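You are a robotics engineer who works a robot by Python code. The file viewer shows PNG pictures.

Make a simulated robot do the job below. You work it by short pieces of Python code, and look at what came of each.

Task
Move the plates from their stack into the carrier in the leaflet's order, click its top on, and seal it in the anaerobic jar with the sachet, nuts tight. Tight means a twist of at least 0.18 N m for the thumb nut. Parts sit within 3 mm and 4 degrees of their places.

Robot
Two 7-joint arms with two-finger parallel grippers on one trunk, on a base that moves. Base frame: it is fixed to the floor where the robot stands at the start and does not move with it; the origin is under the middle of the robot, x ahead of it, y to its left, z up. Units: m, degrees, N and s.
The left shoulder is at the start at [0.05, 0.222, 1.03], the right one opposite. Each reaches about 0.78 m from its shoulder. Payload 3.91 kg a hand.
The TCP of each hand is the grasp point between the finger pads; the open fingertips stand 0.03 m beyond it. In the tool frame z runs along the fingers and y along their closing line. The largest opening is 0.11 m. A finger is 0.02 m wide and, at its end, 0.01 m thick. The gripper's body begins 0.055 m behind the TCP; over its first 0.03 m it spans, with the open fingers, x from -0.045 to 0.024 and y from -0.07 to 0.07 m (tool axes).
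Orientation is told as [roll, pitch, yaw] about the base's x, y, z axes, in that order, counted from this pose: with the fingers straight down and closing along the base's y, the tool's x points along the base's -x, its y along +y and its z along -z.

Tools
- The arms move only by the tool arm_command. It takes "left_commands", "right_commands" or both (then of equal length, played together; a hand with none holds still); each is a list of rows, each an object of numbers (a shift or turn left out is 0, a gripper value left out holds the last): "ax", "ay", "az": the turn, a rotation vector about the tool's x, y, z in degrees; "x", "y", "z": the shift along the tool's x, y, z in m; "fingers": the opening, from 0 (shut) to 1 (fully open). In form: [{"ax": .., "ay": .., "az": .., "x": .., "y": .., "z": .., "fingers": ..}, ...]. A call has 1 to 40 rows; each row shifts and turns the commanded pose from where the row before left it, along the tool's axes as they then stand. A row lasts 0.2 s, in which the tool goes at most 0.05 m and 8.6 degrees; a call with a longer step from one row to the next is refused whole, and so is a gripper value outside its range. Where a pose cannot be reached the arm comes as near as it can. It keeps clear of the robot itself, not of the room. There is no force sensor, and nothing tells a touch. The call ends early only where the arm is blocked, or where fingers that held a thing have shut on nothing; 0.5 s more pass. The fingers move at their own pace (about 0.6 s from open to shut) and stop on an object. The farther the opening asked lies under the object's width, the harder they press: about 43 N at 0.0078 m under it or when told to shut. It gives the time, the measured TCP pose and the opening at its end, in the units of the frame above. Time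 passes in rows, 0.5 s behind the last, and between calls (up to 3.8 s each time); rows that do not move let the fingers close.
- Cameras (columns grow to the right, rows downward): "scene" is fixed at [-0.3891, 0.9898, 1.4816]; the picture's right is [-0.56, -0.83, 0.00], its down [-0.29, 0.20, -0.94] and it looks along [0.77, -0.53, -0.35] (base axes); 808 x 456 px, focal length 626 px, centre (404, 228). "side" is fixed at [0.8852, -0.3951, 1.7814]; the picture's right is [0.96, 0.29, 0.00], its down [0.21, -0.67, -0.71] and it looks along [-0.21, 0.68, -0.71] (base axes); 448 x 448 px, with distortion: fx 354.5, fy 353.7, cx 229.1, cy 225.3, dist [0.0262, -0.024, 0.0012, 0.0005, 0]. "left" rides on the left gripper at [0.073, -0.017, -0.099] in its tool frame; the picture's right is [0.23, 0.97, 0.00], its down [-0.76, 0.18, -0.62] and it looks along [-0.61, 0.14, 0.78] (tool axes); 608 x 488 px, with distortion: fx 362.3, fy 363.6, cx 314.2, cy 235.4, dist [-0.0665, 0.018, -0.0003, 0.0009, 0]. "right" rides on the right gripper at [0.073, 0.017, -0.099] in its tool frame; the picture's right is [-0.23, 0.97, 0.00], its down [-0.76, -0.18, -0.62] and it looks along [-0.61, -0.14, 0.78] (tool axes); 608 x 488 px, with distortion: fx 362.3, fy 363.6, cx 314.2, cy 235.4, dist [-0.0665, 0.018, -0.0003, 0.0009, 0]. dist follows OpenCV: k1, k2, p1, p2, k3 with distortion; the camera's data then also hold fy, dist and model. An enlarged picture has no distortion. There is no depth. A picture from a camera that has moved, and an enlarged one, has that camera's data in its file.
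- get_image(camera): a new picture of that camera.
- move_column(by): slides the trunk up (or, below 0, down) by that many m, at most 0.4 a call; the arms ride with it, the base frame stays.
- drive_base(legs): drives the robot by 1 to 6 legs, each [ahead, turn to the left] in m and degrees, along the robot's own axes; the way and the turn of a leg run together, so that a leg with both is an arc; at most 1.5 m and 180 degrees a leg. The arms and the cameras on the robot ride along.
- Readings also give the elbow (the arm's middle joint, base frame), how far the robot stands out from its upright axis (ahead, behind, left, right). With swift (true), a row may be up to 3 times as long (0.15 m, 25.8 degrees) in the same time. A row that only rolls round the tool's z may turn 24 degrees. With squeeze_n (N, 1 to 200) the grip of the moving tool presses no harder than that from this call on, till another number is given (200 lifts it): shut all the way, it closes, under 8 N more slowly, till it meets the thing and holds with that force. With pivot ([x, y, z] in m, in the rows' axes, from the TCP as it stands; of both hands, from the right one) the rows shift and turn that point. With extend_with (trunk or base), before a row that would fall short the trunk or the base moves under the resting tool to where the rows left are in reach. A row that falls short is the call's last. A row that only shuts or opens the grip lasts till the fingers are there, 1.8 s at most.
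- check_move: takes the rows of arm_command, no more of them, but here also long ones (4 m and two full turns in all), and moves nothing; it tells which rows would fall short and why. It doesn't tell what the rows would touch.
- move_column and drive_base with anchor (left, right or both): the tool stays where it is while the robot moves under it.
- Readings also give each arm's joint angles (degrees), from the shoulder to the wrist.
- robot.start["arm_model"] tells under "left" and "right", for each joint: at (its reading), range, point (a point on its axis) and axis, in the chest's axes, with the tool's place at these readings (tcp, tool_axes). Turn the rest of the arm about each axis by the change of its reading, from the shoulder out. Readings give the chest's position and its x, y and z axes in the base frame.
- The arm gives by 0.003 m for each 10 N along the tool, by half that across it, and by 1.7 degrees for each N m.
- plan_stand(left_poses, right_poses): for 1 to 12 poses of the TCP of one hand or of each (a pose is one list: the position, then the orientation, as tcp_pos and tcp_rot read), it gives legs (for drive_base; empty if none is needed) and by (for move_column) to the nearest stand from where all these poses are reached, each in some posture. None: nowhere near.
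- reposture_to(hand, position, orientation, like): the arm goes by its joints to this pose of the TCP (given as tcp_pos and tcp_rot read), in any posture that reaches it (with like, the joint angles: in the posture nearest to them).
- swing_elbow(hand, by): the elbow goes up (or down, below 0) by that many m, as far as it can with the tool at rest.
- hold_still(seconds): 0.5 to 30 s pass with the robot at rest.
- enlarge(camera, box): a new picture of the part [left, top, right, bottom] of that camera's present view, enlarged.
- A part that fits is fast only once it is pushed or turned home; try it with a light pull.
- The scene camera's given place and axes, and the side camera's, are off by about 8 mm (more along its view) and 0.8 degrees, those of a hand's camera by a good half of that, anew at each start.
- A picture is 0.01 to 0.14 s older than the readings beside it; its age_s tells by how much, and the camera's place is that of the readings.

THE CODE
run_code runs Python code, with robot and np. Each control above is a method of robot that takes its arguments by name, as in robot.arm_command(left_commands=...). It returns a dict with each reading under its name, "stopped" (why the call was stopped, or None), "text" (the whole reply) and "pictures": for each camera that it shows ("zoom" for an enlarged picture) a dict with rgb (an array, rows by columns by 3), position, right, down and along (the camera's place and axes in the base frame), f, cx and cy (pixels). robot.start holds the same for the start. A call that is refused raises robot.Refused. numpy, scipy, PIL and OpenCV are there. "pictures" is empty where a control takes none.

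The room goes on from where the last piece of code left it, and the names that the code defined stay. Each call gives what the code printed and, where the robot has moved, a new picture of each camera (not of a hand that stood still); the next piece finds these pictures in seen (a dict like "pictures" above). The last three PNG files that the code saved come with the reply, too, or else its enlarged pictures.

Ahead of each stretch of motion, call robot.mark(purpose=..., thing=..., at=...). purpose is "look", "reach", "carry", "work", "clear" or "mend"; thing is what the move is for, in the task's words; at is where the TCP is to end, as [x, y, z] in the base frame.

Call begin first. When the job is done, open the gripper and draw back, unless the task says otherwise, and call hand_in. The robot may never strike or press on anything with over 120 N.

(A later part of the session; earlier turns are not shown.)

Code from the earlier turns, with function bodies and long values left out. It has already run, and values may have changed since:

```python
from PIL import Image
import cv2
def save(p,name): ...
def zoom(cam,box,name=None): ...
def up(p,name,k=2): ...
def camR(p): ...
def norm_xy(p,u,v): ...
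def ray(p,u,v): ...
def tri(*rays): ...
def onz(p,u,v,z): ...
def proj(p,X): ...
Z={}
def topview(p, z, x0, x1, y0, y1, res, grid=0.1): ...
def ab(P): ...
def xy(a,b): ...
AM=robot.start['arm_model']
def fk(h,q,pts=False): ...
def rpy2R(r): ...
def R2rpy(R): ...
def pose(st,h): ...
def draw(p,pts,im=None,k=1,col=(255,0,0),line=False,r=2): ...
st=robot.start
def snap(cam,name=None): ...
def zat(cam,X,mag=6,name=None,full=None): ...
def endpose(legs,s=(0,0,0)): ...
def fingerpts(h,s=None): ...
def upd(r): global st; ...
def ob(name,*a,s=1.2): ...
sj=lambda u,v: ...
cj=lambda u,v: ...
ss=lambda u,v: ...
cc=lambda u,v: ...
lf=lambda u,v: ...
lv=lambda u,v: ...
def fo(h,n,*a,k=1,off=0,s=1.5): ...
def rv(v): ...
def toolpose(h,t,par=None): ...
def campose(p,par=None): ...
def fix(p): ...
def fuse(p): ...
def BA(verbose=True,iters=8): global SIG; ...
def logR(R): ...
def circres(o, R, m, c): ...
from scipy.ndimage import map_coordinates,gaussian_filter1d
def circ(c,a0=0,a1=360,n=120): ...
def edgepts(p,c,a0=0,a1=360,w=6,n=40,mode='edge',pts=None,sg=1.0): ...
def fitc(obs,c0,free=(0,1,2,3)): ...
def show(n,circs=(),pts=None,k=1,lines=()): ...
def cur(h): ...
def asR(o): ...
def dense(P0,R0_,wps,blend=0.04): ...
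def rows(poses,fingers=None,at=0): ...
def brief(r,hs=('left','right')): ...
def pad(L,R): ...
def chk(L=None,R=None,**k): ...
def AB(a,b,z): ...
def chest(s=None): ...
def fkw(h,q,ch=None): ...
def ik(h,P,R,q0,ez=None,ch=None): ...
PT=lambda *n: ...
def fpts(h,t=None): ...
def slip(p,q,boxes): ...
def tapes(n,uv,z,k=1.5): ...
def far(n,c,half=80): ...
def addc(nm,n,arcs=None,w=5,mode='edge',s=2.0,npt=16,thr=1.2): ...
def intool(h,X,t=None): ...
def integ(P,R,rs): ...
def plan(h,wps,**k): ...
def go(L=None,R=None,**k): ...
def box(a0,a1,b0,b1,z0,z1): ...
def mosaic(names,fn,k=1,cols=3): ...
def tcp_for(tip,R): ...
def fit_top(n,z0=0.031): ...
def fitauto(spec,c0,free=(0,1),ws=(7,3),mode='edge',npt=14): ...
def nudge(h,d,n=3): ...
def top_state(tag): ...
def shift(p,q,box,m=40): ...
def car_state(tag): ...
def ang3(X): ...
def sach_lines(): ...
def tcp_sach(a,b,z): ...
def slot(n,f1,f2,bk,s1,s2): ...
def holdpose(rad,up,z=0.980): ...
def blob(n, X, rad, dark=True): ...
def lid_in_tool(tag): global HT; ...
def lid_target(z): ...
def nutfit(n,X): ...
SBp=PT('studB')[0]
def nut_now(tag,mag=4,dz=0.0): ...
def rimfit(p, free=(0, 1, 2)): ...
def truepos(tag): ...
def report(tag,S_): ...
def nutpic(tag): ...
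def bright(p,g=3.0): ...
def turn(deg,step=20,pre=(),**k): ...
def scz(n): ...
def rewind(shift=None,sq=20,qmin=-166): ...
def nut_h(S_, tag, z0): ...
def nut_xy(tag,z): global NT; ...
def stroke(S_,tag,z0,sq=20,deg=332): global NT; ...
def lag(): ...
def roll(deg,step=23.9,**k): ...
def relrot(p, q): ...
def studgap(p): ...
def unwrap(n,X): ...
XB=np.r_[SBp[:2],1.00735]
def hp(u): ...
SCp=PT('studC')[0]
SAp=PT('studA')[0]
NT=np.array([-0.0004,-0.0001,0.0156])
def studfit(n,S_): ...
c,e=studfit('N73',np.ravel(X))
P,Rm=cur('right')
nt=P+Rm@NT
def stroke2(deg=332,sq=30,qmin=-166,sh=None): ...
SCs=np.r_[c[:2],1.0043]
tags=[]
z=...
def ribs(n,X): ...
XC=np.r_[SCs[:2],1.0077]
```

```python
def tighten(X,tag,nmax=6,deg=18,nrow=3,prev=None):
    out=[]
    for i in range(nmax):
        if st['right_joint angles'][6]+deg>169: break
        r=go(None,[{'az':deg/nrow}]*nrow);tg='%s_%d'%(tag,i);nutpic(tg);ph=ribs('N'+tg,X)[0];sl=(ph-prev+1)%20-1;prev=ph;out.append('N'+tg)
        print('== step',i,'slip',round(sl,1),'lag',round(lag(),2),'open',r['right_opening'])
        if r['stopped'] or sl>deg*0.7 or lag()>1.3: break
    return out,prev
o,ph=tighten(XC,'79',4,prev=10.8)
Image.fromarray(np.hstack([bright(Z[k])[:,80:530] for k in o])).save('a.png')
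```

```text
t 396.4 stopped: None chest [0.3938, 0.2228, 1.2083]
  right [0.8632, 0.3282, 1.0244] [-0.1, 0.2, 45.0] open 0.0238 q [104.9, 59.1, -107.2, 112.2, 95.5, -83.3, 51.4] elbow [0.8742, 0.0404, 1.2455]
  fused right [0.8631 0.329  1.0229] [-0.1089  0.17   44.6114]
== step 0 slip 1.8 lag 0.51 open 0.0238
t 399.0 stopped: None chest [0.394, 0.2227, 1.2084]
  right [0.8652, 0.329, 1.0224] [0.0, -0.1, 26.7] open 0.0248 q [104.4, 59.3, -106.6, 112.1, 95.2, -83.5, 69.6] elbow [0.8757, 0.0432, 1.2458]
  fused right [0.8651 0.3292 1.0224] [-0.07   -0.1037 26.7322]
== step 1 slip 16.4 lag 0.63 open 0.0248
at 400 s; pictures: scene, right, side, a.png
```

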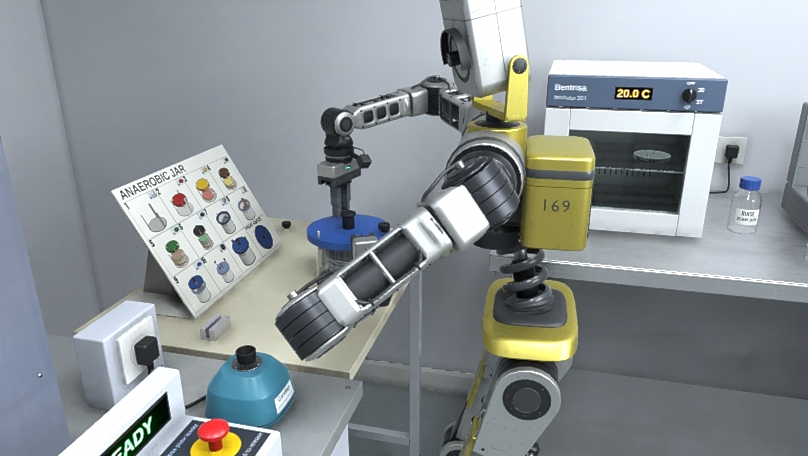

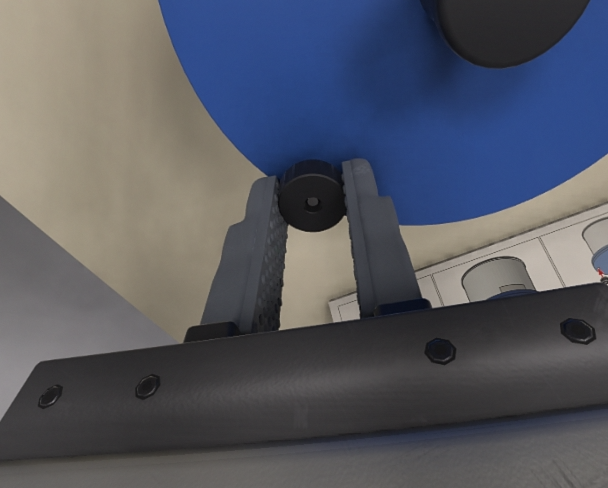

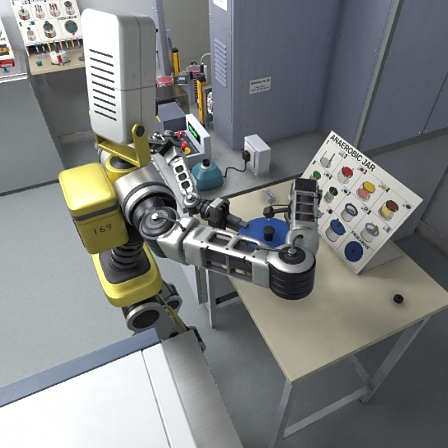

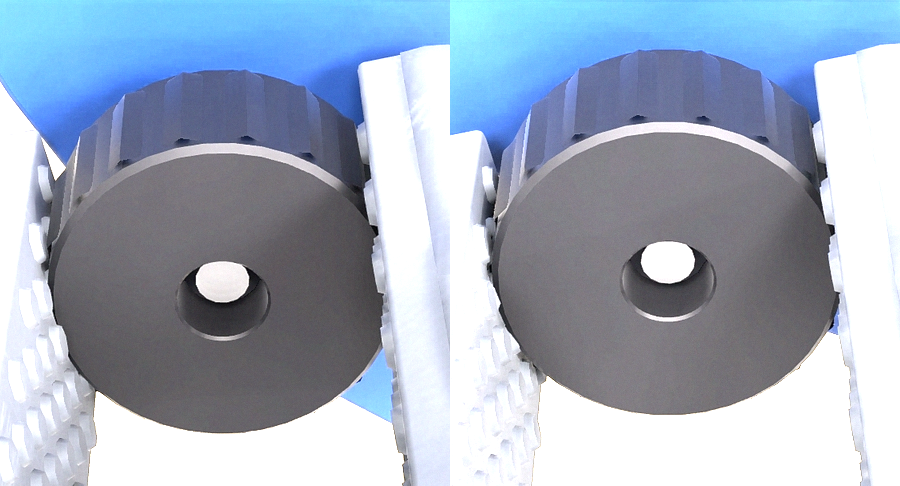

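```python
def studgap2(p):
    g=p['rgb'].astype(float).mean(2);c,e,nr,e2=None,None,None,None
    sub=cv2.GaussianBlur(g,(0,0),8)-cv2.GaussianBlur(g,(0,0),25);sub=sub[245:310,285:325];v,u=np.unravel_index(sub.argmax(),sub.shape);u+=285;v+=245
    prof=g[v-35:v+35,u-7:u+8].mean(1)**2.2;d=np.gradient(prof)
    def pk(s):
        i=np.argmax(s*d[3:-3])+3;w=np.clip(s*d[i-2:i+3],0,None);return (w*np.arange(i-2,i+3)).sum()/w.sum()
    return pk(-1)-pk(1),u,v
for i in range(2): nutpic('79x%d'%i)
for k in ['N613','N62','N620','N621','N622','N623','N624','N63','N640','N641','N650','N651','Nf0','Nf1','Nf2','N772','N780','N781','N79_0','N79_1','N79x0','N79x1']:
    print(k,np.round(studgap2(Z[k]),2))
print(nut_h(SCs,'79h',1.0075),nut_h(SBp,'79b',1.0075))
print([ribs(k,XC) for k in('N79_1','N79x0','N79x1')])
Image.fromarray(cv2.resize(Z['scene79h']['rgb'],None,fx=2,fy=2,interpolation=cv2.INTER_CUBIC)).save('a.png')
```

```text
N613 [ 35.43 307.   283.  ]
N62 [ 35.69 307.   267.  ]
N620 [ 37.36 304.   272.  ]
N621 [ 38.25 303.   271.  ]
N622 [ 38.42 302.   273.  ]
N623 [ 39. 300. 268.]
N624 [ 39.35 301.   272.  ]
N63 [ 38.94 304.   285.  ]
N640 [ 39.23 307.   276.  ]
N641 [ 39.71 299.   270.  ]
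N650 [ 40.04 305.   271.  ]
N651 [ 39.49 306.   275.  ]
Nf0 [ 39.71 305.   276.  ]
Nf1 [ 39.69 306.   277.  ]
Nf2 [ 39.12 309.   271.  ]
N772 [ 35.65 305.   286.  ]
N780 [ 34.73 309.   286.  ]
N781 [ 39.54 304.   283.  ]
N79_0 [ 40.41 304.   280.  ]
N79_1 [ 41.14 299.   260.  ]
N79x0 [ 41.35 298.   261.  ]
N79x1 [ 41.36 298.   261.  ]
1.0079500000000001 1.0072
[(np.float64(9.0), np.float64(3.1)), (np.float64(9.2), np.float64(3.3)), (np.float64(9.4), np.float64(3.5))]
at 405 s; pictures: a.png
```

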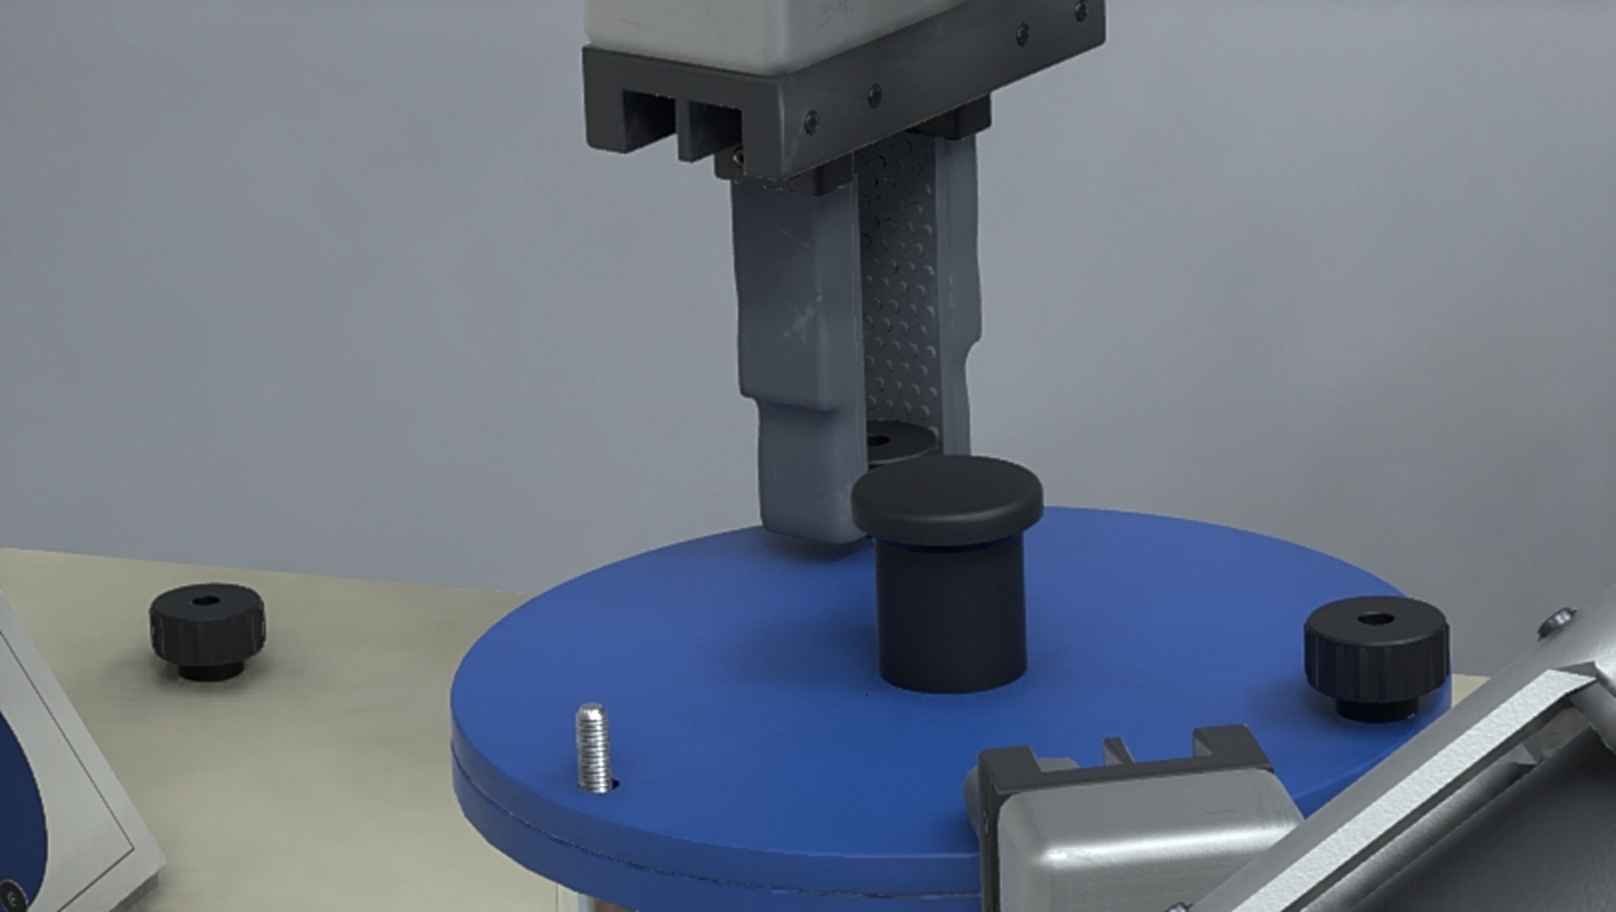

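```python
o,ph=tighten(XC,'80',1,prev=9.4)
o2,ph=tighten(XC,'81',1,prev=ph)
for k in o+o2: print(k,np.round(studgap2(Z[k]),2),ribs(k,XC))
Image.fromarray(np.hstack([bright(Z[k])[:,80:530] for k in o+o2])).save('a.png')
```

```text
t 408.2 stopped: None chest [0.394, 0.2228, 1.2088]
  right [0.8655, 0.328, 1.0232] [-0.1, 0.0, 9.0] open 0.0239 q [105.6, 59.1, -108.1, 112.2, 95.7, -82.9, 87.3] elbow [0.8748, 0.0426, 1.2496]
  fused right [0.8651 0.3284 1.0227] [-0.0642  0.0466  8.9369]
== step 0 slip 17.4 lag 0.84 open 0.0239
t 410.6 stopped: None chest [0.3938, 0.2226, 1.2088]
  right [0.8655, 0.328, 1.0235] [-0.3, 0.1, -9.0] open 0.025 q [105.3, 58.9, -107.7, 111.9, 95.8, -83.4, 105.2] elbow [0.8723, 0.043, 1.2476]
  fused right [0.8645 0.3285 1.0232] [-0.4209  0.0906 -8.9875]
== step 0 slip 18.2 lag 0.91 open 0.025
N80_0 [ 40.59 302.   271.  ] (np.float64(6.8), np.float64(3.3))
N81_0 [ 40.45 302.   269.  ] (np.float64(5.0), np.float64(3.0))
at 412 s; pictures: scene, right, side, a.png
```

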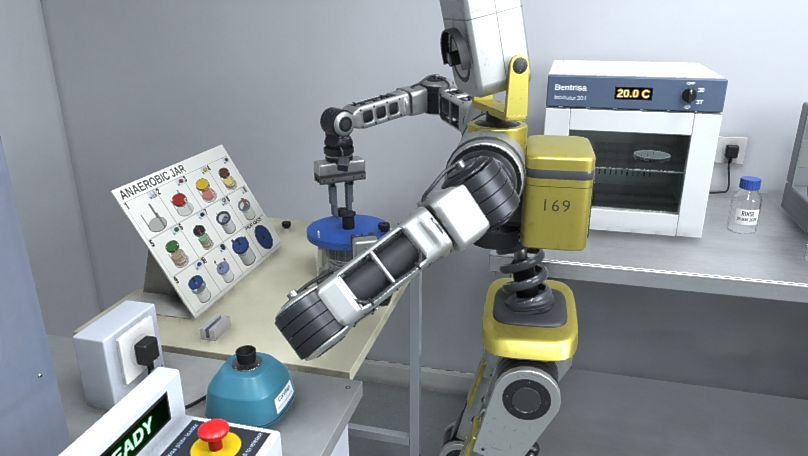

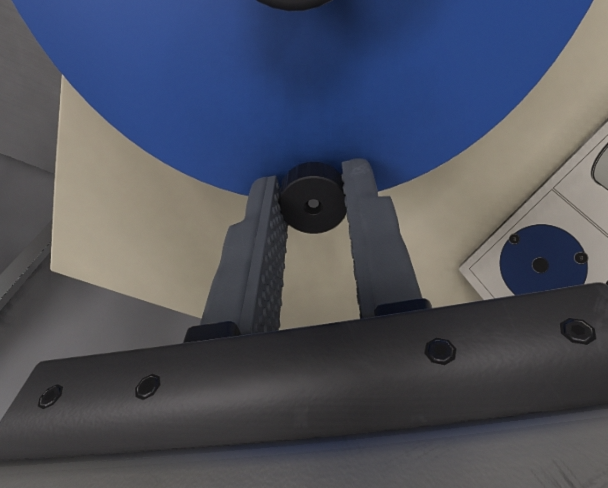

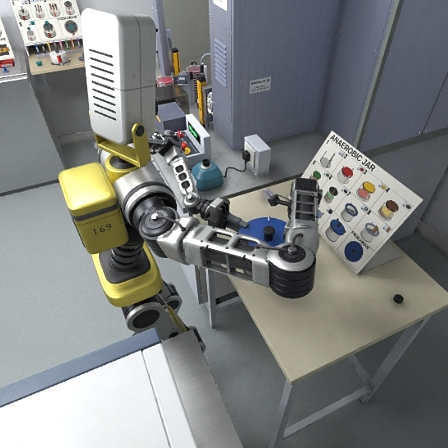

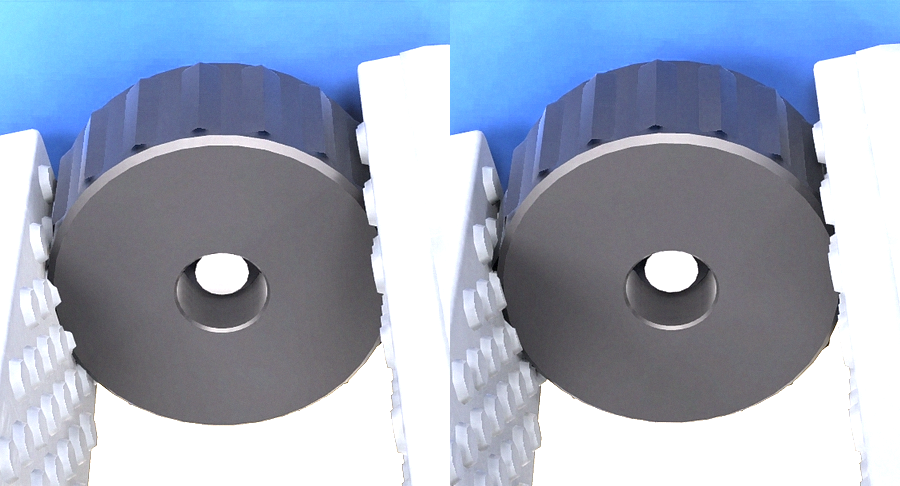

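```python
for k in ('N651','Nf1','Nf2','N80_0','N81_0'): print(k,np.round(studgap(Z[k]),2))
N3=PT('nut3')[0];print(N3)
Rr=snap('right','R82');q=fix('R82');print('leaflet corner',onz(q,459,268,0.862))
def leanR(az,lean): return rpy2R([0,lean,az+180])
def leanpose(top,az,lean,along=0.0245):
    R_=leanR(az,lean);return np.array(top)-[0,0,0.006]-R_@np.array([0,0,along]),R_
q0=np.array(st['right_joint angles'])
for az in(10,20):
  for lean in(20,24,28,32,36):
    P_,R_=leanpose(N3,az,lean);qq=q0.copy();qq[6]=-100;s,e=ik('right',P_,R_,qq,1.22)
    low=min((P_+R_@np.array([x,0,0.029]))[2] for x in(-.0096,.0096))-0.86
    print(az,lean,P_.round(4),R_[:,2].round(2),s.round(0),round(e,4),'corner',round(low,4))
for az in(70,90):
    P_,R_=leanpose(np.r_[SAp[:2],1.0117],az,30);qq=q0.copy();qq[6]=-150;s,e=ik('right',P_,R_,qq,1.25);print('A',az,P_.round(4),s.round(0),round(e,4),fkw('right',s)[2][[3,5]].round(3))
print(AM['right']['range'])
zat('side',N3+[-0.05,0.02,0.03],3,'side82');Image.fromarray(show('side82',[np.r_[N3,0.013]],[onz(q,459,268,0.862)],k=2)).save('a.png')
```

```text
N651 [ 39.85 303.   276.  ]
Nf1 [ 39.96 304.   278.  ]
Nf2 [ 40.64 303.   273.  ]
N80_0 [ 40.7 302.  273. ]
N81_0 [ 40.64 301.   270.  ]
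[1.1928 0.3341 0.8776]
leaflet corner [1.0751 0.3992 0.862 ]
10 20 [1.1846 0.3326 0.8947] [ 0.34  0.06 -0.94] [  78.   25. -121.    8.  118.  -55. -161.] 0.0063 corner 0.0041
10 24 [1.183  0.3323 0.894 ] [ 0.4   0.07 -0.91] [  85.   28. -147.   23.  135.  -44. -154.] 0.0002 corner 0.0036
10 28 [1.1815 0.3321 0.8933] [ 0.46  0.08 -0.88] [  89.   31. -147.   34.  123.  -36. -143.] 0.0001 corner 0.0032
10 32 [1.18   0.3318 0.8924] [ 0.52  0.09 -0.85] [  91.   33. -147.   42.  110.  -31. -131.] 0.0 corner 0.0027
10 36 [1.1786 0.3316 0.8915] [ 0.58  0.1  -0.81] [  92.   35. -147.   48.   96.  -28. -117.] 0.0 corner 0.0024
20 20 [1.1849 0.3312 0.8947] [ 0.32  0.12 -0.94] [  76.   28.  -94.   11.   95.  -56. -172.] 0.0052 corner 0.0041
20 24 [1.1835 0.3307 0.894 ] [ 0.38  0.14 -0.91] [  86.   30. -147.   25.  140.  -42. -168.] 0.0001 corner 0.0036
20 28 [1.182  0.3301 0.8933] [ 0.44  0.16 -0.88] [  90.   34. -147.   36.  130.  -33. -159.] 0.0 corner 0.0032
20 32 [1.1806 0.3296 0.8924] [ 0.5   0.18 -0.85] [  92.   36. -147.   44.  118.  -27. -148.] 0.0 corner 0.0027
20 36 [1.1793 0.3291 0.8915] [ 0.55  0.2  -0.81] [  93.   38. -147.   49.  103.  -22. -134.] 0.0 corner 0.0024
A 70 [0.7639 0.4271 1.0269] [ 103.   48. -108.  131.   63.  -63. -115.] 0.0 [[0.881 0.098 1.25 ]
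 [0.731 0.338 1.191]]
A 90 [0.7681 0.4264 1.0269] [ 104.   53. -110.  128.   75.  -52. -145.] 0.0 [[0.88  0.072 1.25 ]
 [0.768 0.331 1.191]]
[[-66.0, 170.0], [-23.0, 147.0], [-147.0, 147.0], [2.0, 144.0], [-164.0, 164.0], [-115.0, 115.0], [-172.0, 172.0]]
at 416 s; pictures: a.png
```

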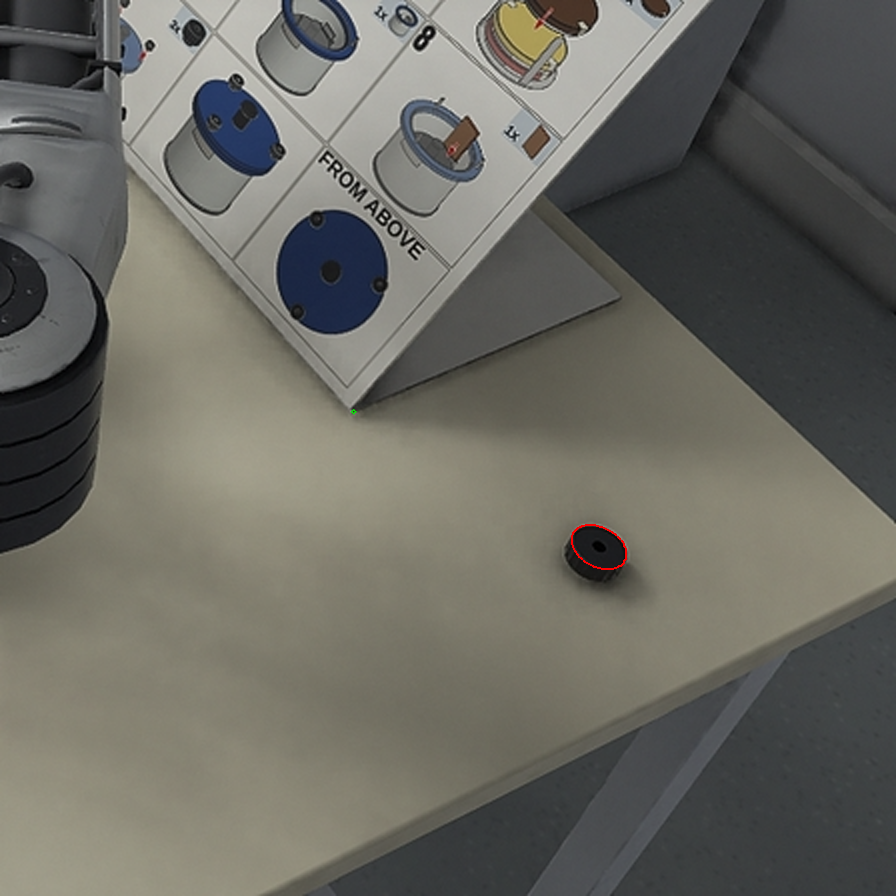

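```python
def tiltR(az,lean,yaw):
    ax=np.array([np.sin(np.radians(az)),-np.cos(np.radians(az)),0]);return rv(ax*np.radians(lean))@rpy2R([0,0,yaw])
AZ,LEAN=18,32
Pg,Rg=leanpose(N3,AZ,LEAN);print(np.abs(tiltR(AZ,LEAN,AZ+180)-Rg).max())
P0=cur('right')[0];Phov=Pg+[-0.004,-0.001,0.03]
pl=plan('right',[(P0+[0,0,0.045],None),([1.02,0.28,1.04],tiltR(AZ,16,95)),(Phov+[-0.02,-0.008,0.035],tiltR(AZ,31,180)),(Phov,Rg)])
R=[{'fingers':0.42}]+rows(pl);print(len(R))
BODY=np.array([[x,y,z] for x in(-.045,.024) for y in(-.07,.07) for z in(-.055,-.085,-.13)]+[[0.073+dx,0.017+dy,-0.099+dz] for dx in(-.02,.03) for dy in(-.025,.025) for dz in(-.03,.02)]+[[x,y,0.029] for x in(-.01,.01) for y in(-.034,.034)])
LF=np.array([AB(1.068+0.136*s,-0.417+t,0.86+0.265*s) for s in np.linspace(0,1,40) for t in np.linspace(0,0.35,50)])
def clear(pl):
    return [round(np.linalg.norm((BODY@Rr.T+p)[:,None]-LF[None],axis=2).min(),3) for p,Rr in pl]
print(clear(pl+[(Pg,Rg)]))
for p,Rr in pl[::3]: print(p.round(3),R2rpy(Rr).round(0))
c_=chk(None,R+rows([(Phov,Rg),(Pg,Rg)]))
```

```text
2.220446049250313e-16
33
[np.float64(0.207), np.float64(0.212), np.float64(0.218), np.float64(0.217), np.float64(0.218), np.float64(0.218), np.float64(0.218), np.float64(0.215), np.float64(0.211), np.float64(0.208), np.float64(0.205), np.float64(0.198), np.float64(0.19), np.float64(0.182), np.float64(0.175), np.float64(0.168), np.float64(0.161), np.float64(0.152), np.float64(0.143), np.float64(0.134), np.float64(0.124), np.float64(0.114), np.float64(0.105), np.float64(0.098), np.float64(0.092), np.float64(0.085), np.float64(0.079), np.float64(0.076), np.float64(0.076), np.float64(0.067), np.float64(0.057), np.float64(0.052), np.float64(0.052), np.float64(0.04)]
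[0.864 0.328 1.023] [ -0.   0. -10.]
[0.884 0.322 1.062] [-1. -1. -4.]
[0.906 0.316 1.061] [-3. -4. 18.]
[0.938 0.306 1.055] [-6. -6. 40.]
[0.97  0.296 1.049] [-10.  -6.  61.]
[1.002 0.287 1.042] [-14.  -5.  83.]
[1.035 0.286 1.03 ] [-17.  -0. 104.]
[1.07  0.295 1.01 ] [-20.   9. 124.]
[1.104 0.305 0.989] [-19.  18. 144.]
[1.135 0.315 0.97 ] [-14.  26. 166.]
[1.167 0.326 0.937] [  -4.   31. -171.]
every row is in reach
at 418 s; pictures: scene, side
```

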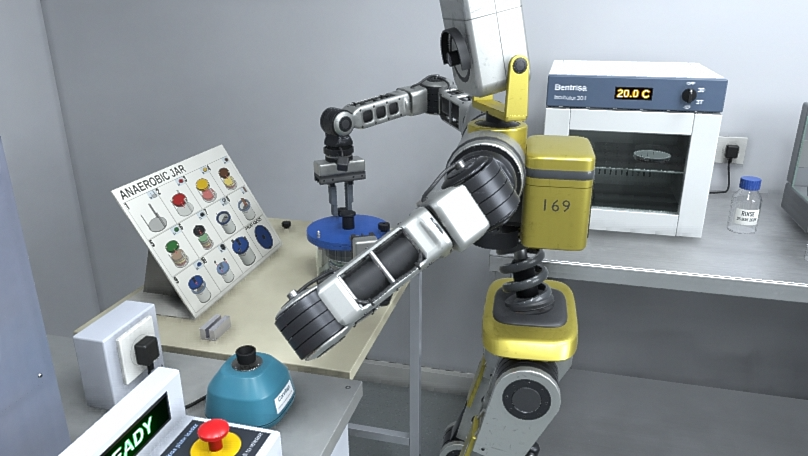

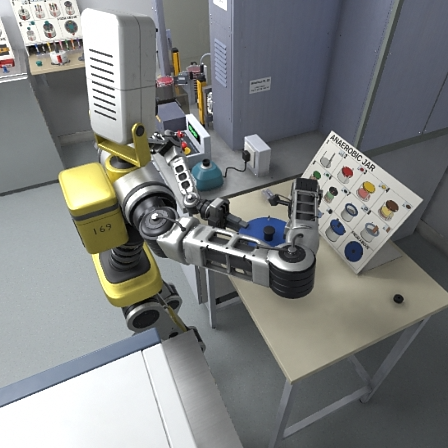

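```python
print(pl[1][0]-pl[0][0],pl[2][0]-pl[0][0])
robot.mark(purpose='reach',thing='thumb nut',at=[float(x) for x in Pg])
r=go(None,R,squeeze_n=30);print('lag',lag(),'err',cur('right')[0]-Phov)
Rr=snap('right','R83');zat('right',N3,5,'R83_n',Rr)
c3,e,nr,e2=nutfit('R83_n',N3);print(c3,e,nr,e2,'in tool',intool('right',c3[:3]))
zat('scene',N3+[0,0,0.02],6,'scene83');zat('side',N3+[0,0,0.02],6,'side83')
Image.fromarray(show('R83_n',[c3,np.r_[c3[:3],0.0128]],k=1.3)).save('a.png')
Image.fromarray(show('scene83',[np.r_[c3[:3],0.0128]],fpts('right'),k=2)).save('b.png')
```

```text
[ 0.0001 -0.      0.0097] [ 0.0116 -0.0036  0.035 ]
t 426.5 stopped: None chest [0.3925, 0.2224, 1.2091]
  right [1.1748, 0.3315, 0.9215] [-0.1, 31.8, -161.9] open 0.0465 q [85.8, 45.5, -112.7, 50.2, 82.4, -42.3, -137.6] elbow [0.8854, 0.1135, 1.1849]
  fused right [1.1751 0.3323 0.9226] [  -0.1082   31.8373 -161.8506]
lag 0.14939994451856364 err [-0.0013  0.0032  0.0002]
[1.1923 0.333  0.8776 0.0035] 0.42 0.013303181841888499 1.62 in tool [-0.0097  0.0048  0.0469]
at 430 s; pictures: scene, right, side, a.png, b.png
```

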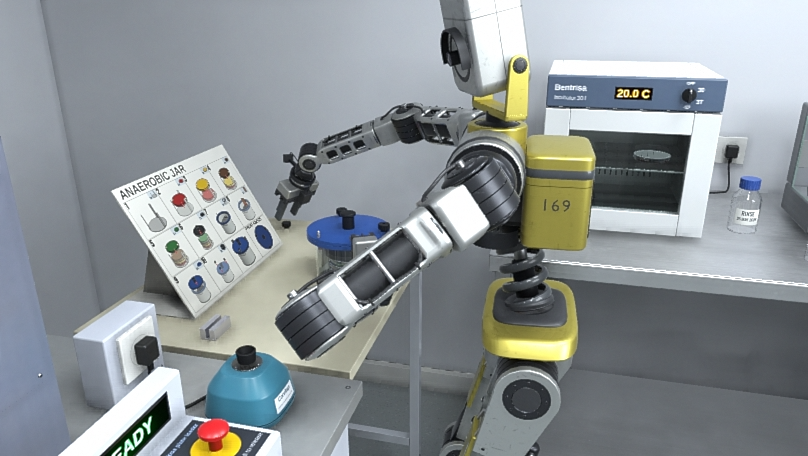

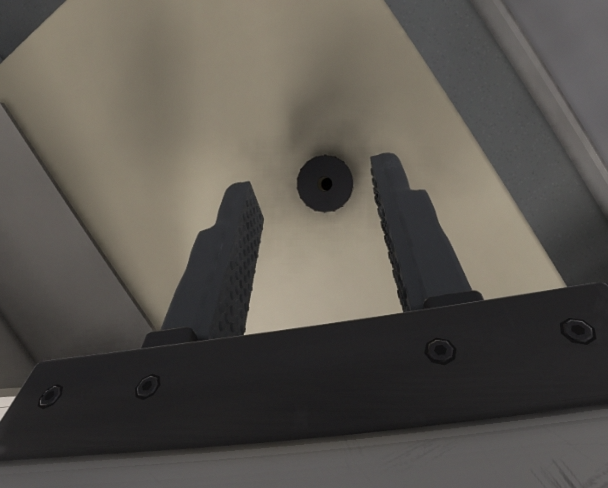

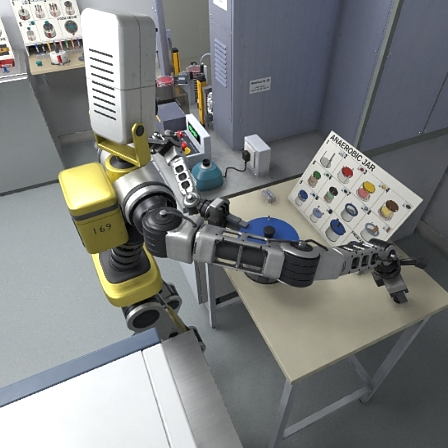

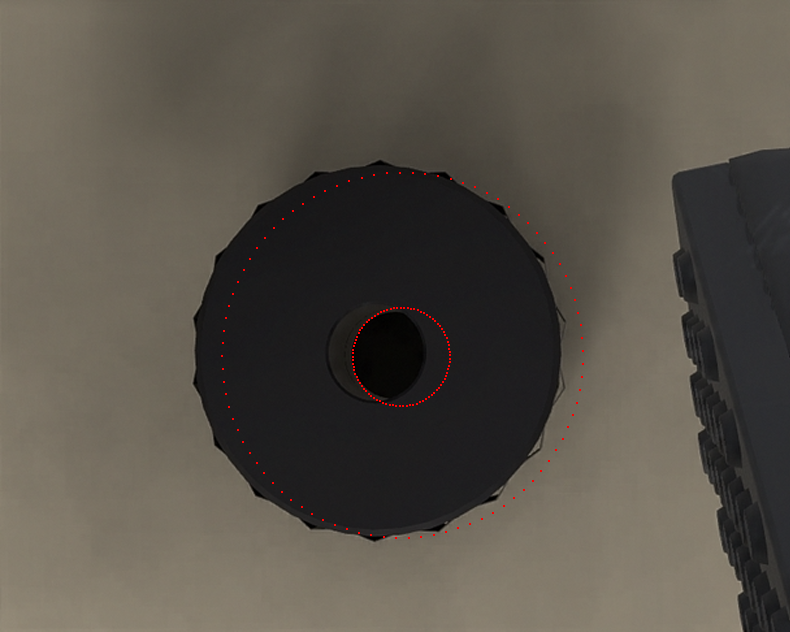

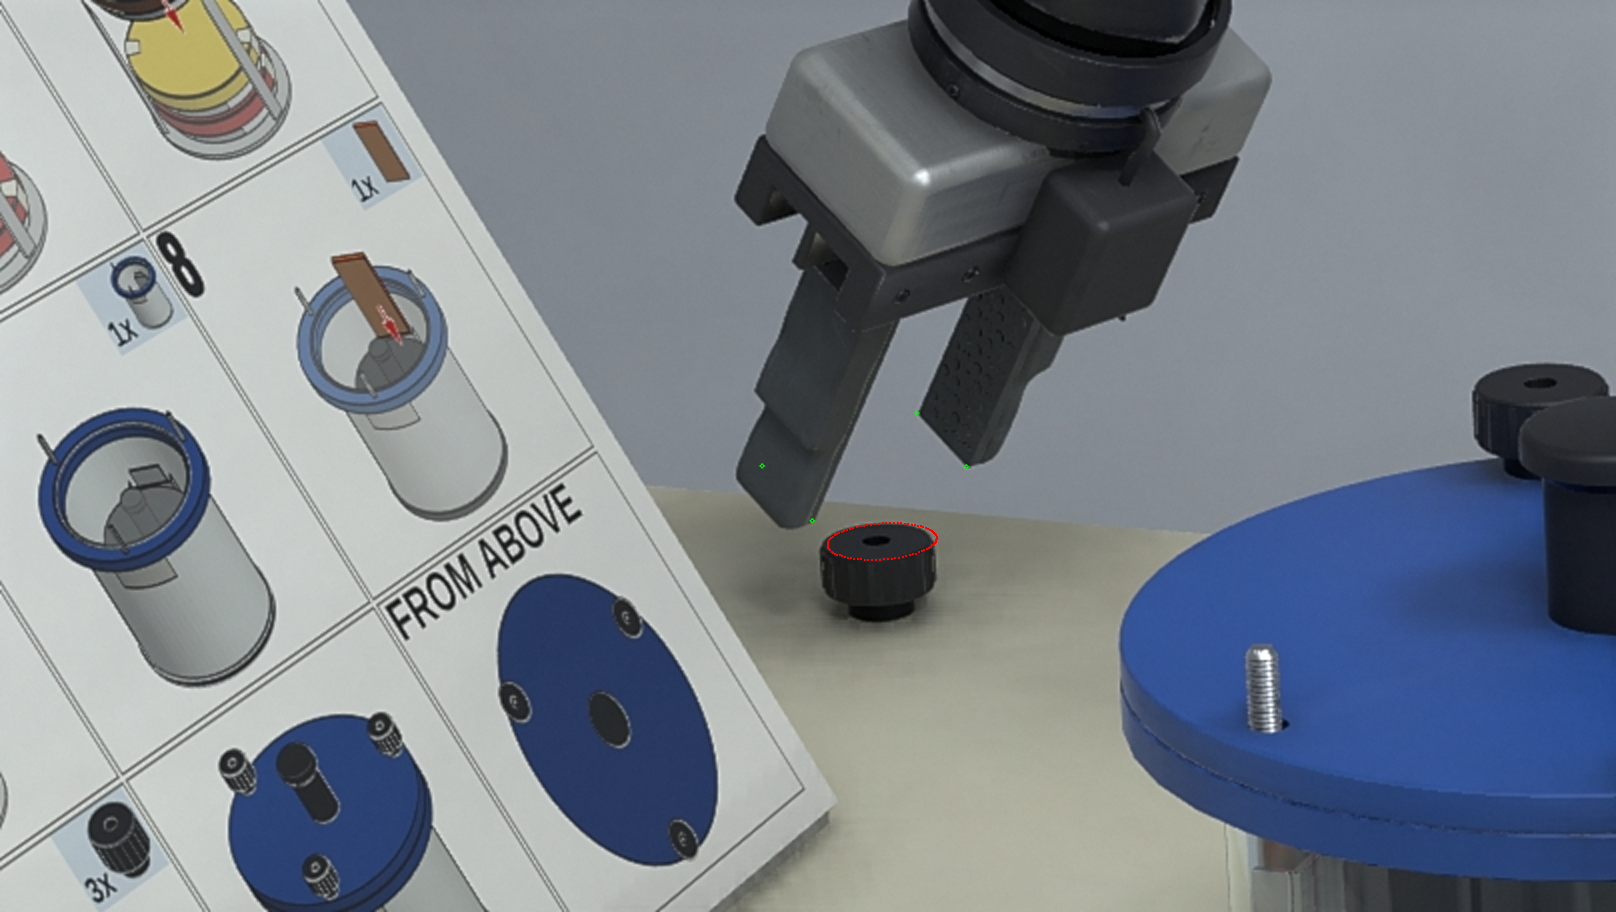

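```python
def outfit(n,X):
    c=np.r_[X[:2],X[2]-0.003,0.0132]
    for w in(25,10,6): c,e=fitc([(n,edgepts(n,c,0,357,w,120))],c,(0,1) if w>6 else (0,1,3))
    return c,e
c3,e=outfit('R83_n',N3);print(c3,e,onz(fix('R83_n'),290,272.3,N3[2]))
N3m=np.r_[c3[:2],N3[2]];assert np.linalg.norm(N3m-N3)<0.003
Pg,Rg=leanpose(N3m,AZ,LEAN);d=Pg-cur('right')[0];print(d)
r=go(None,nudge('right',d+[0,0.0003,0],4))
Rr=snap('right','R84');zat('right',N3,4,'R84_n',Rr);c3,e=outfit('R84_n',N3m);print(c3,e,'mid in tool',intool('right',np.r_[c3[:2],N3[2]-0.006]),fpts('right')[:,2].min())
zat('scene',N3+[0,0,0.02],6,'scene84')
Image.fromarray(show('R84_n',[c3],k=1.3)).save('a.png')
Image.fromarray(show('scene84',[np.r_[c3[:2],N3[2],0.0128]],fpts('right'),k=2)).save('b.png')
```

```text
[1.1924 0.335  0.8746 0.0133] 0.32 [1.1923 0.3347 0.8776]
[ 0.0049 -0.0013 -0.0302]
t 433.4 stopped: None chest [0.3924, 0.2223, 1.2091]
  right [1.181, 0.3298, 0.8916] [-0.1, 31.8, -161.9] open 0.0465 q [80.5, 42.5, -110.8, 43.5, 84.4, -39.1, -141.0] elbow [0.8789, 0.1274, 1.1641]
  fused right [1.1803 0.3305 0.8914] [  -0.1658   31.8388 -161.9811]
[1.1926 0.3346 0.8746 0.0133] 0.28 mid in tool [0.0006 0.     0.0237] 0.8618223110840801
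at 436 s; pictures: scene, right, side, a.png, b.png
```

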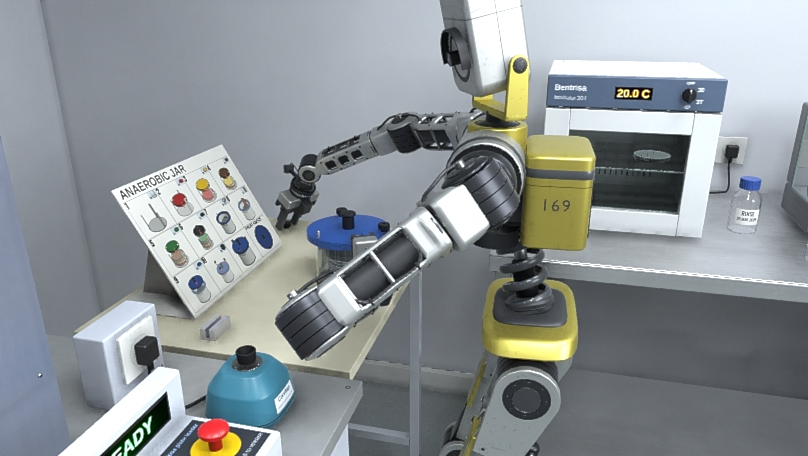

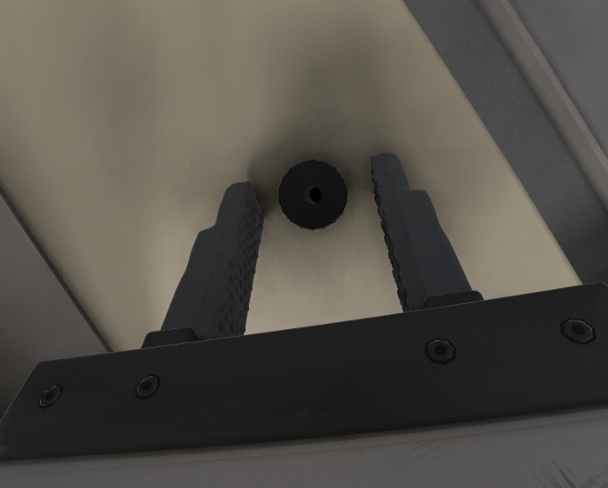

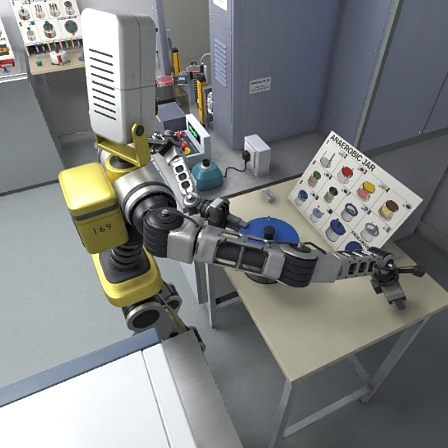

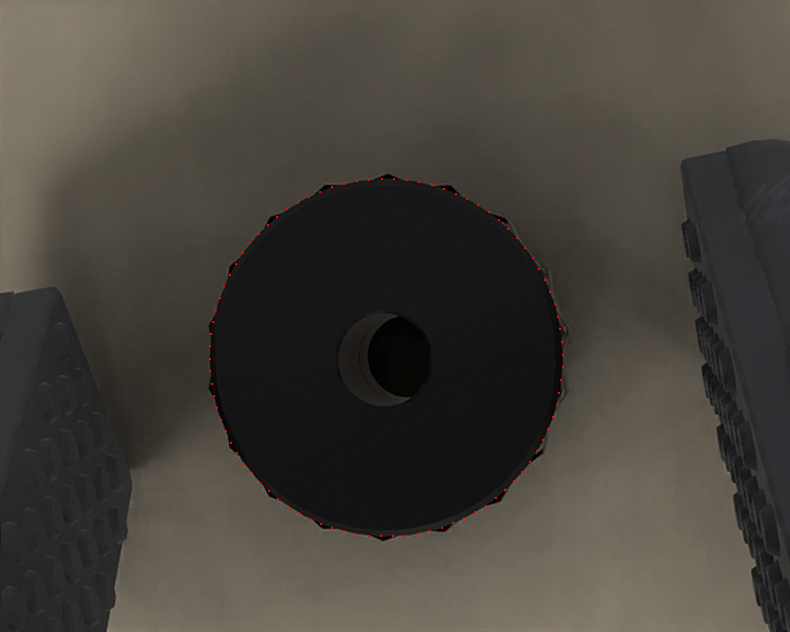

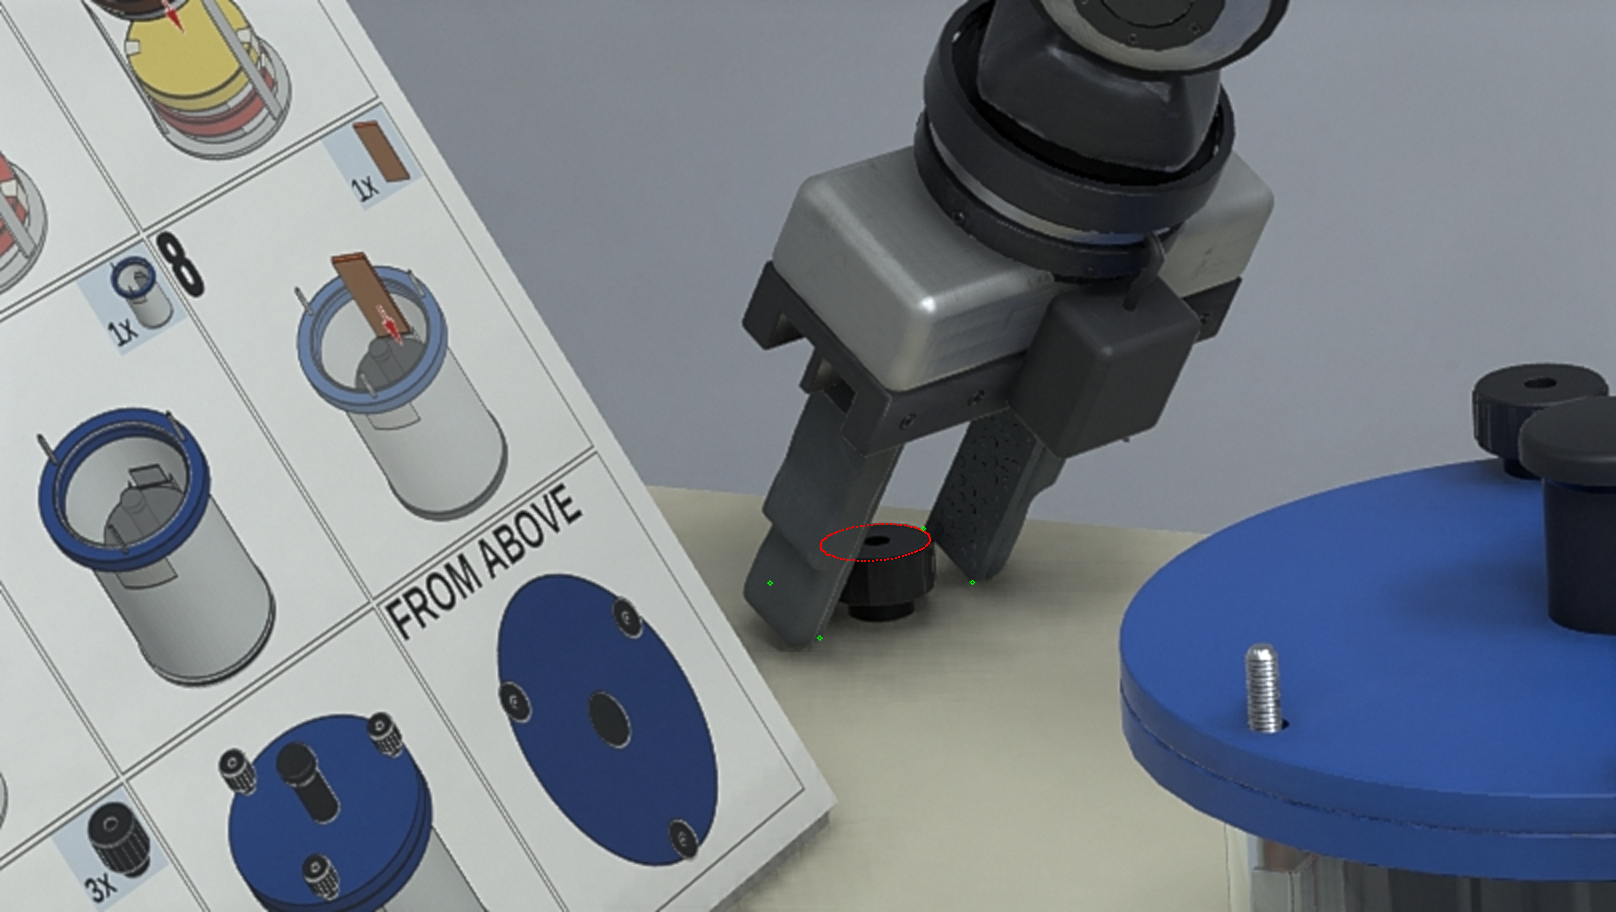

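```python
r=go(None,[{'fingers':0.0}],squeeze_n=30)
assert 0.022<r['right_opening']<0.027
BN3=[254,146,374,242]
def nutpic3(tag):
    p=zoom('right',BN3);p.update(cam='right',t=st['t']);Z['M'+tag]=p;return p
nutpic3('85');zat('scene',N3+[0,0,0.02],6,'scene85')
def outfit2(n,X):
    q=fix(n);Rm=toolpose('right',Z[n]['t'])[1];a=np.degrees(np.arctan2(Rm[1,0],Rm[0,0]));c=np.r_[X[:2],X[2]-0.003,0.0133]
    for w in(15,6,6): c,e=fitc([(n,np.vstack([edgepts(n,c,a-58,a+58,w,50),edgepts(n,c,a+122,a+238,w,50)]))],c,(0,1))
    return c,e
c3,e=outfit2('M85',np.r_[c3[:2],N3[2]]);P0,Rm0=cur('right');NT3=intool('right',np.r_[c3[:2],N3[2]]);UP3=Rm0.T@[0,0,1];print(c3,e,NT3,UP3)
Image.fromarray(show('M85',[c3],k=1.3)).save('a.png')
AZA=85;RA=leanR(AZA,LEAN);PhA=SAp+[0,0,0.012+0.0177]-RA@NT3
pl=plan('right',[(P0+[-0.012,-0.005,0.04],None),([1.03,0.30,1.05],leanR(30,LEAN)),([0.88,0.36,1.085],leanR(55,LEAN)),([PhA[0],PhA[1],1.08],leanR(82,LEAN)),(PhA,RA)])
R=rows(pl);print(len(R),min(clear(pl)))
for p,Rr in pl: print(p.round(3),R2rpy(Rr).round(0))
c_=chk(None,R)
```

```text
t 439.7 stopped: None chest [0.3924, 0.2223, 1.2092]
  right [1.181, 0.3294, 0.8918] [-0.1, 31.9, -161.9] open 0.0244 q [80.5, 42.7, -110.8, 43.7, 84.2, -39.0, -140.8] elbow [0.8808, 0.1265, 1.1624]
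  fused right [1.1809 0.3299 0.8919] [  -0.0923   31.94   -161.8955]
[1.1936 0.3346 0.8746 0.0133] 0.27 [ 0.004  -0.0005  0.0192] [ 0.529  -0.0014 -0.8486]
17 0.04
[1.181 0.33  0.892] [  -0.   32. -162.]
[1.178 0.329 0.901] [  -0.   32. -162.]
[1.166 0.325 0.926] [  -0.   32. -162.]
[1.143 0.32  0.954] [  -0.   32. -160.]
[1.114 0.315 0.978] [  -0.   32. -157.]
[1.086 0.31  1.002] [  -0.   32. -155.]
[1.058 0.305 1.026] [  -0.   32. -152.]
[1.026 0.305 1.047] [   0.   32. -150.]
[0.993 0.315 1.059] [   0.   32. -144.]
[0.959 0.329 1.067] [   0.   32. -138.]
[0.925 0.342 1.075] [  -0.   32. -132.]
[0.891 0.357 1.081] [   0.   32. -127.]
[0.858 0.373 1.084] [   0.   32. -120.]
[0.829 0.39  1.083] [   0.   32. -113.]
[0.799 0.407 1.081] [   0.   32. -106.]
[0.782 0.417 1.077] [  0.  32. -99.]
[0.768 0.425 1.058] [  0.  32. -96.]
[0.767 0.425 1.049] [  0.  32. -95.]
every row is in reach
at 442 s; pictures: scene, right, side, a.png
```

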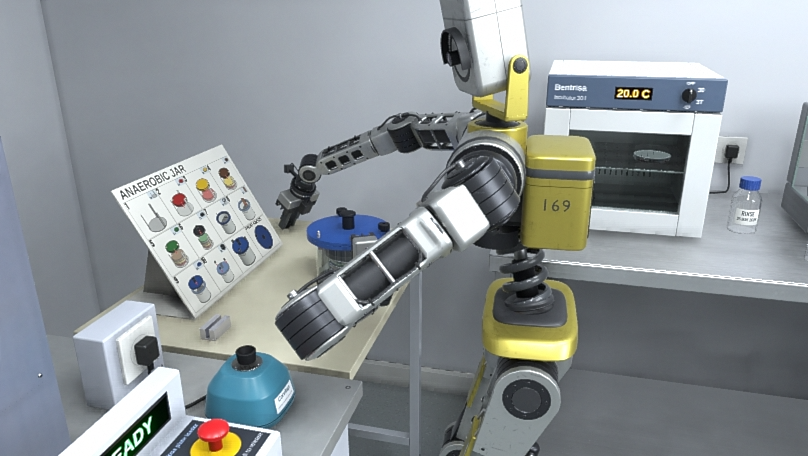

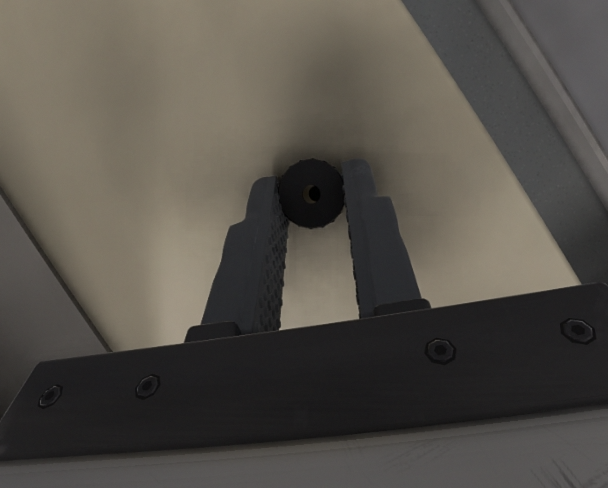

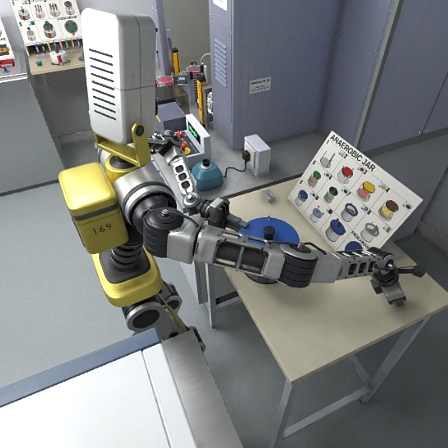

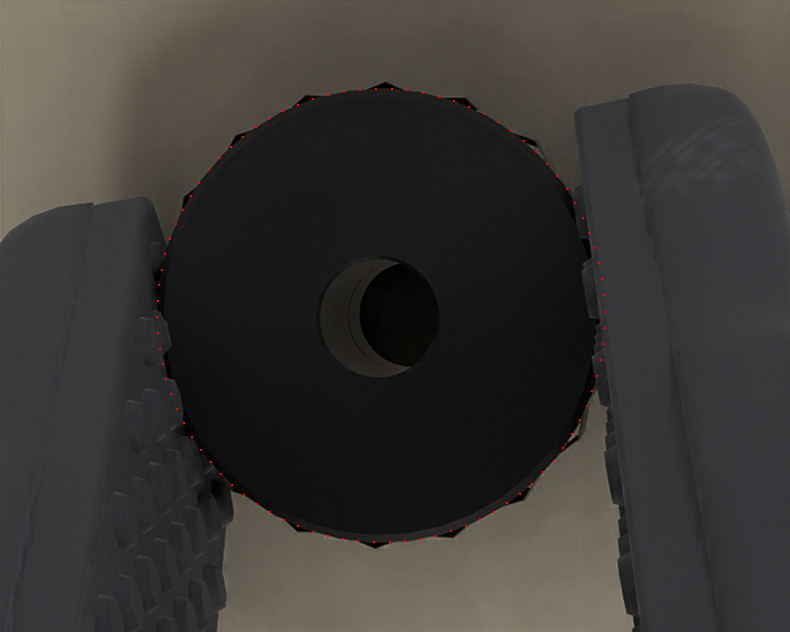

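```python
robot.mark(purpose='carry',thing='thumb nut',at=[float(x) for x in PhA-[0,0,0.023]])
r=go(None,R);print('lag',lag())
def look3(tag):
    Rr=snap('right','R'+tag);nutpic3(tag);zat('scene',SAp+[0,0,0.015],6,'scene'+tag);zat('side',SAp+[0,0,0.015],6,'side'+tag)
    f=rimfit(Rr);P,Rm=cur('right');nt=P+Rm@NT3;foot=nt-Rm@UP3*0.0177;print('rim',f,'foot-stud (readings)',((foot-SAp)*1000).round(2),'up',(Rm@UP3).round(4))
    cs=[np.r_[nt,0.0128],np.r_[foot,0.0075],np.r_[SAp,0.002]]
    Image.fromarray(np.hstack([bright(Z['M85'],2),bright(Z['M'+tag],2)])).save('a.png')
    a=show('scene'+tag,cs,fpts('right'),k=4)[400:1400,1100:2100];b=cv2.resize(show('side'+tag,cs,k=2),(1000,1000))[:,:950]
    Image.fromarray(np.hstack([a,b])).save('b.png')
look3('86')
```

```text
t 447.2 stopped: None chest [0.3944, 0.2228, 1.2078]
  right [0.7667, 0.4216, 1.0473] [-0.6, 31.9, -95.1] open 0.0244 q [109.5, 54.3, -111.3, 130.5, 74.4, -53.1, -137.8] elbow [0.8765, 0.0638, 1.2643]
  fused right [0.7668 0.4222 1.0474] [ -0.5424  31.872  -95.1688]
lag -0.16880787486579152
rim (array([-0.0013, -0.0015, -0.0013,  0.    ]), 37, 0.02) foot-stud (readings) [-0.91 -2.86 10.57] up [0.0067 0.0006 1.    ]
at 450 s; pictures: scene, right, side, a.png, b.png
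```

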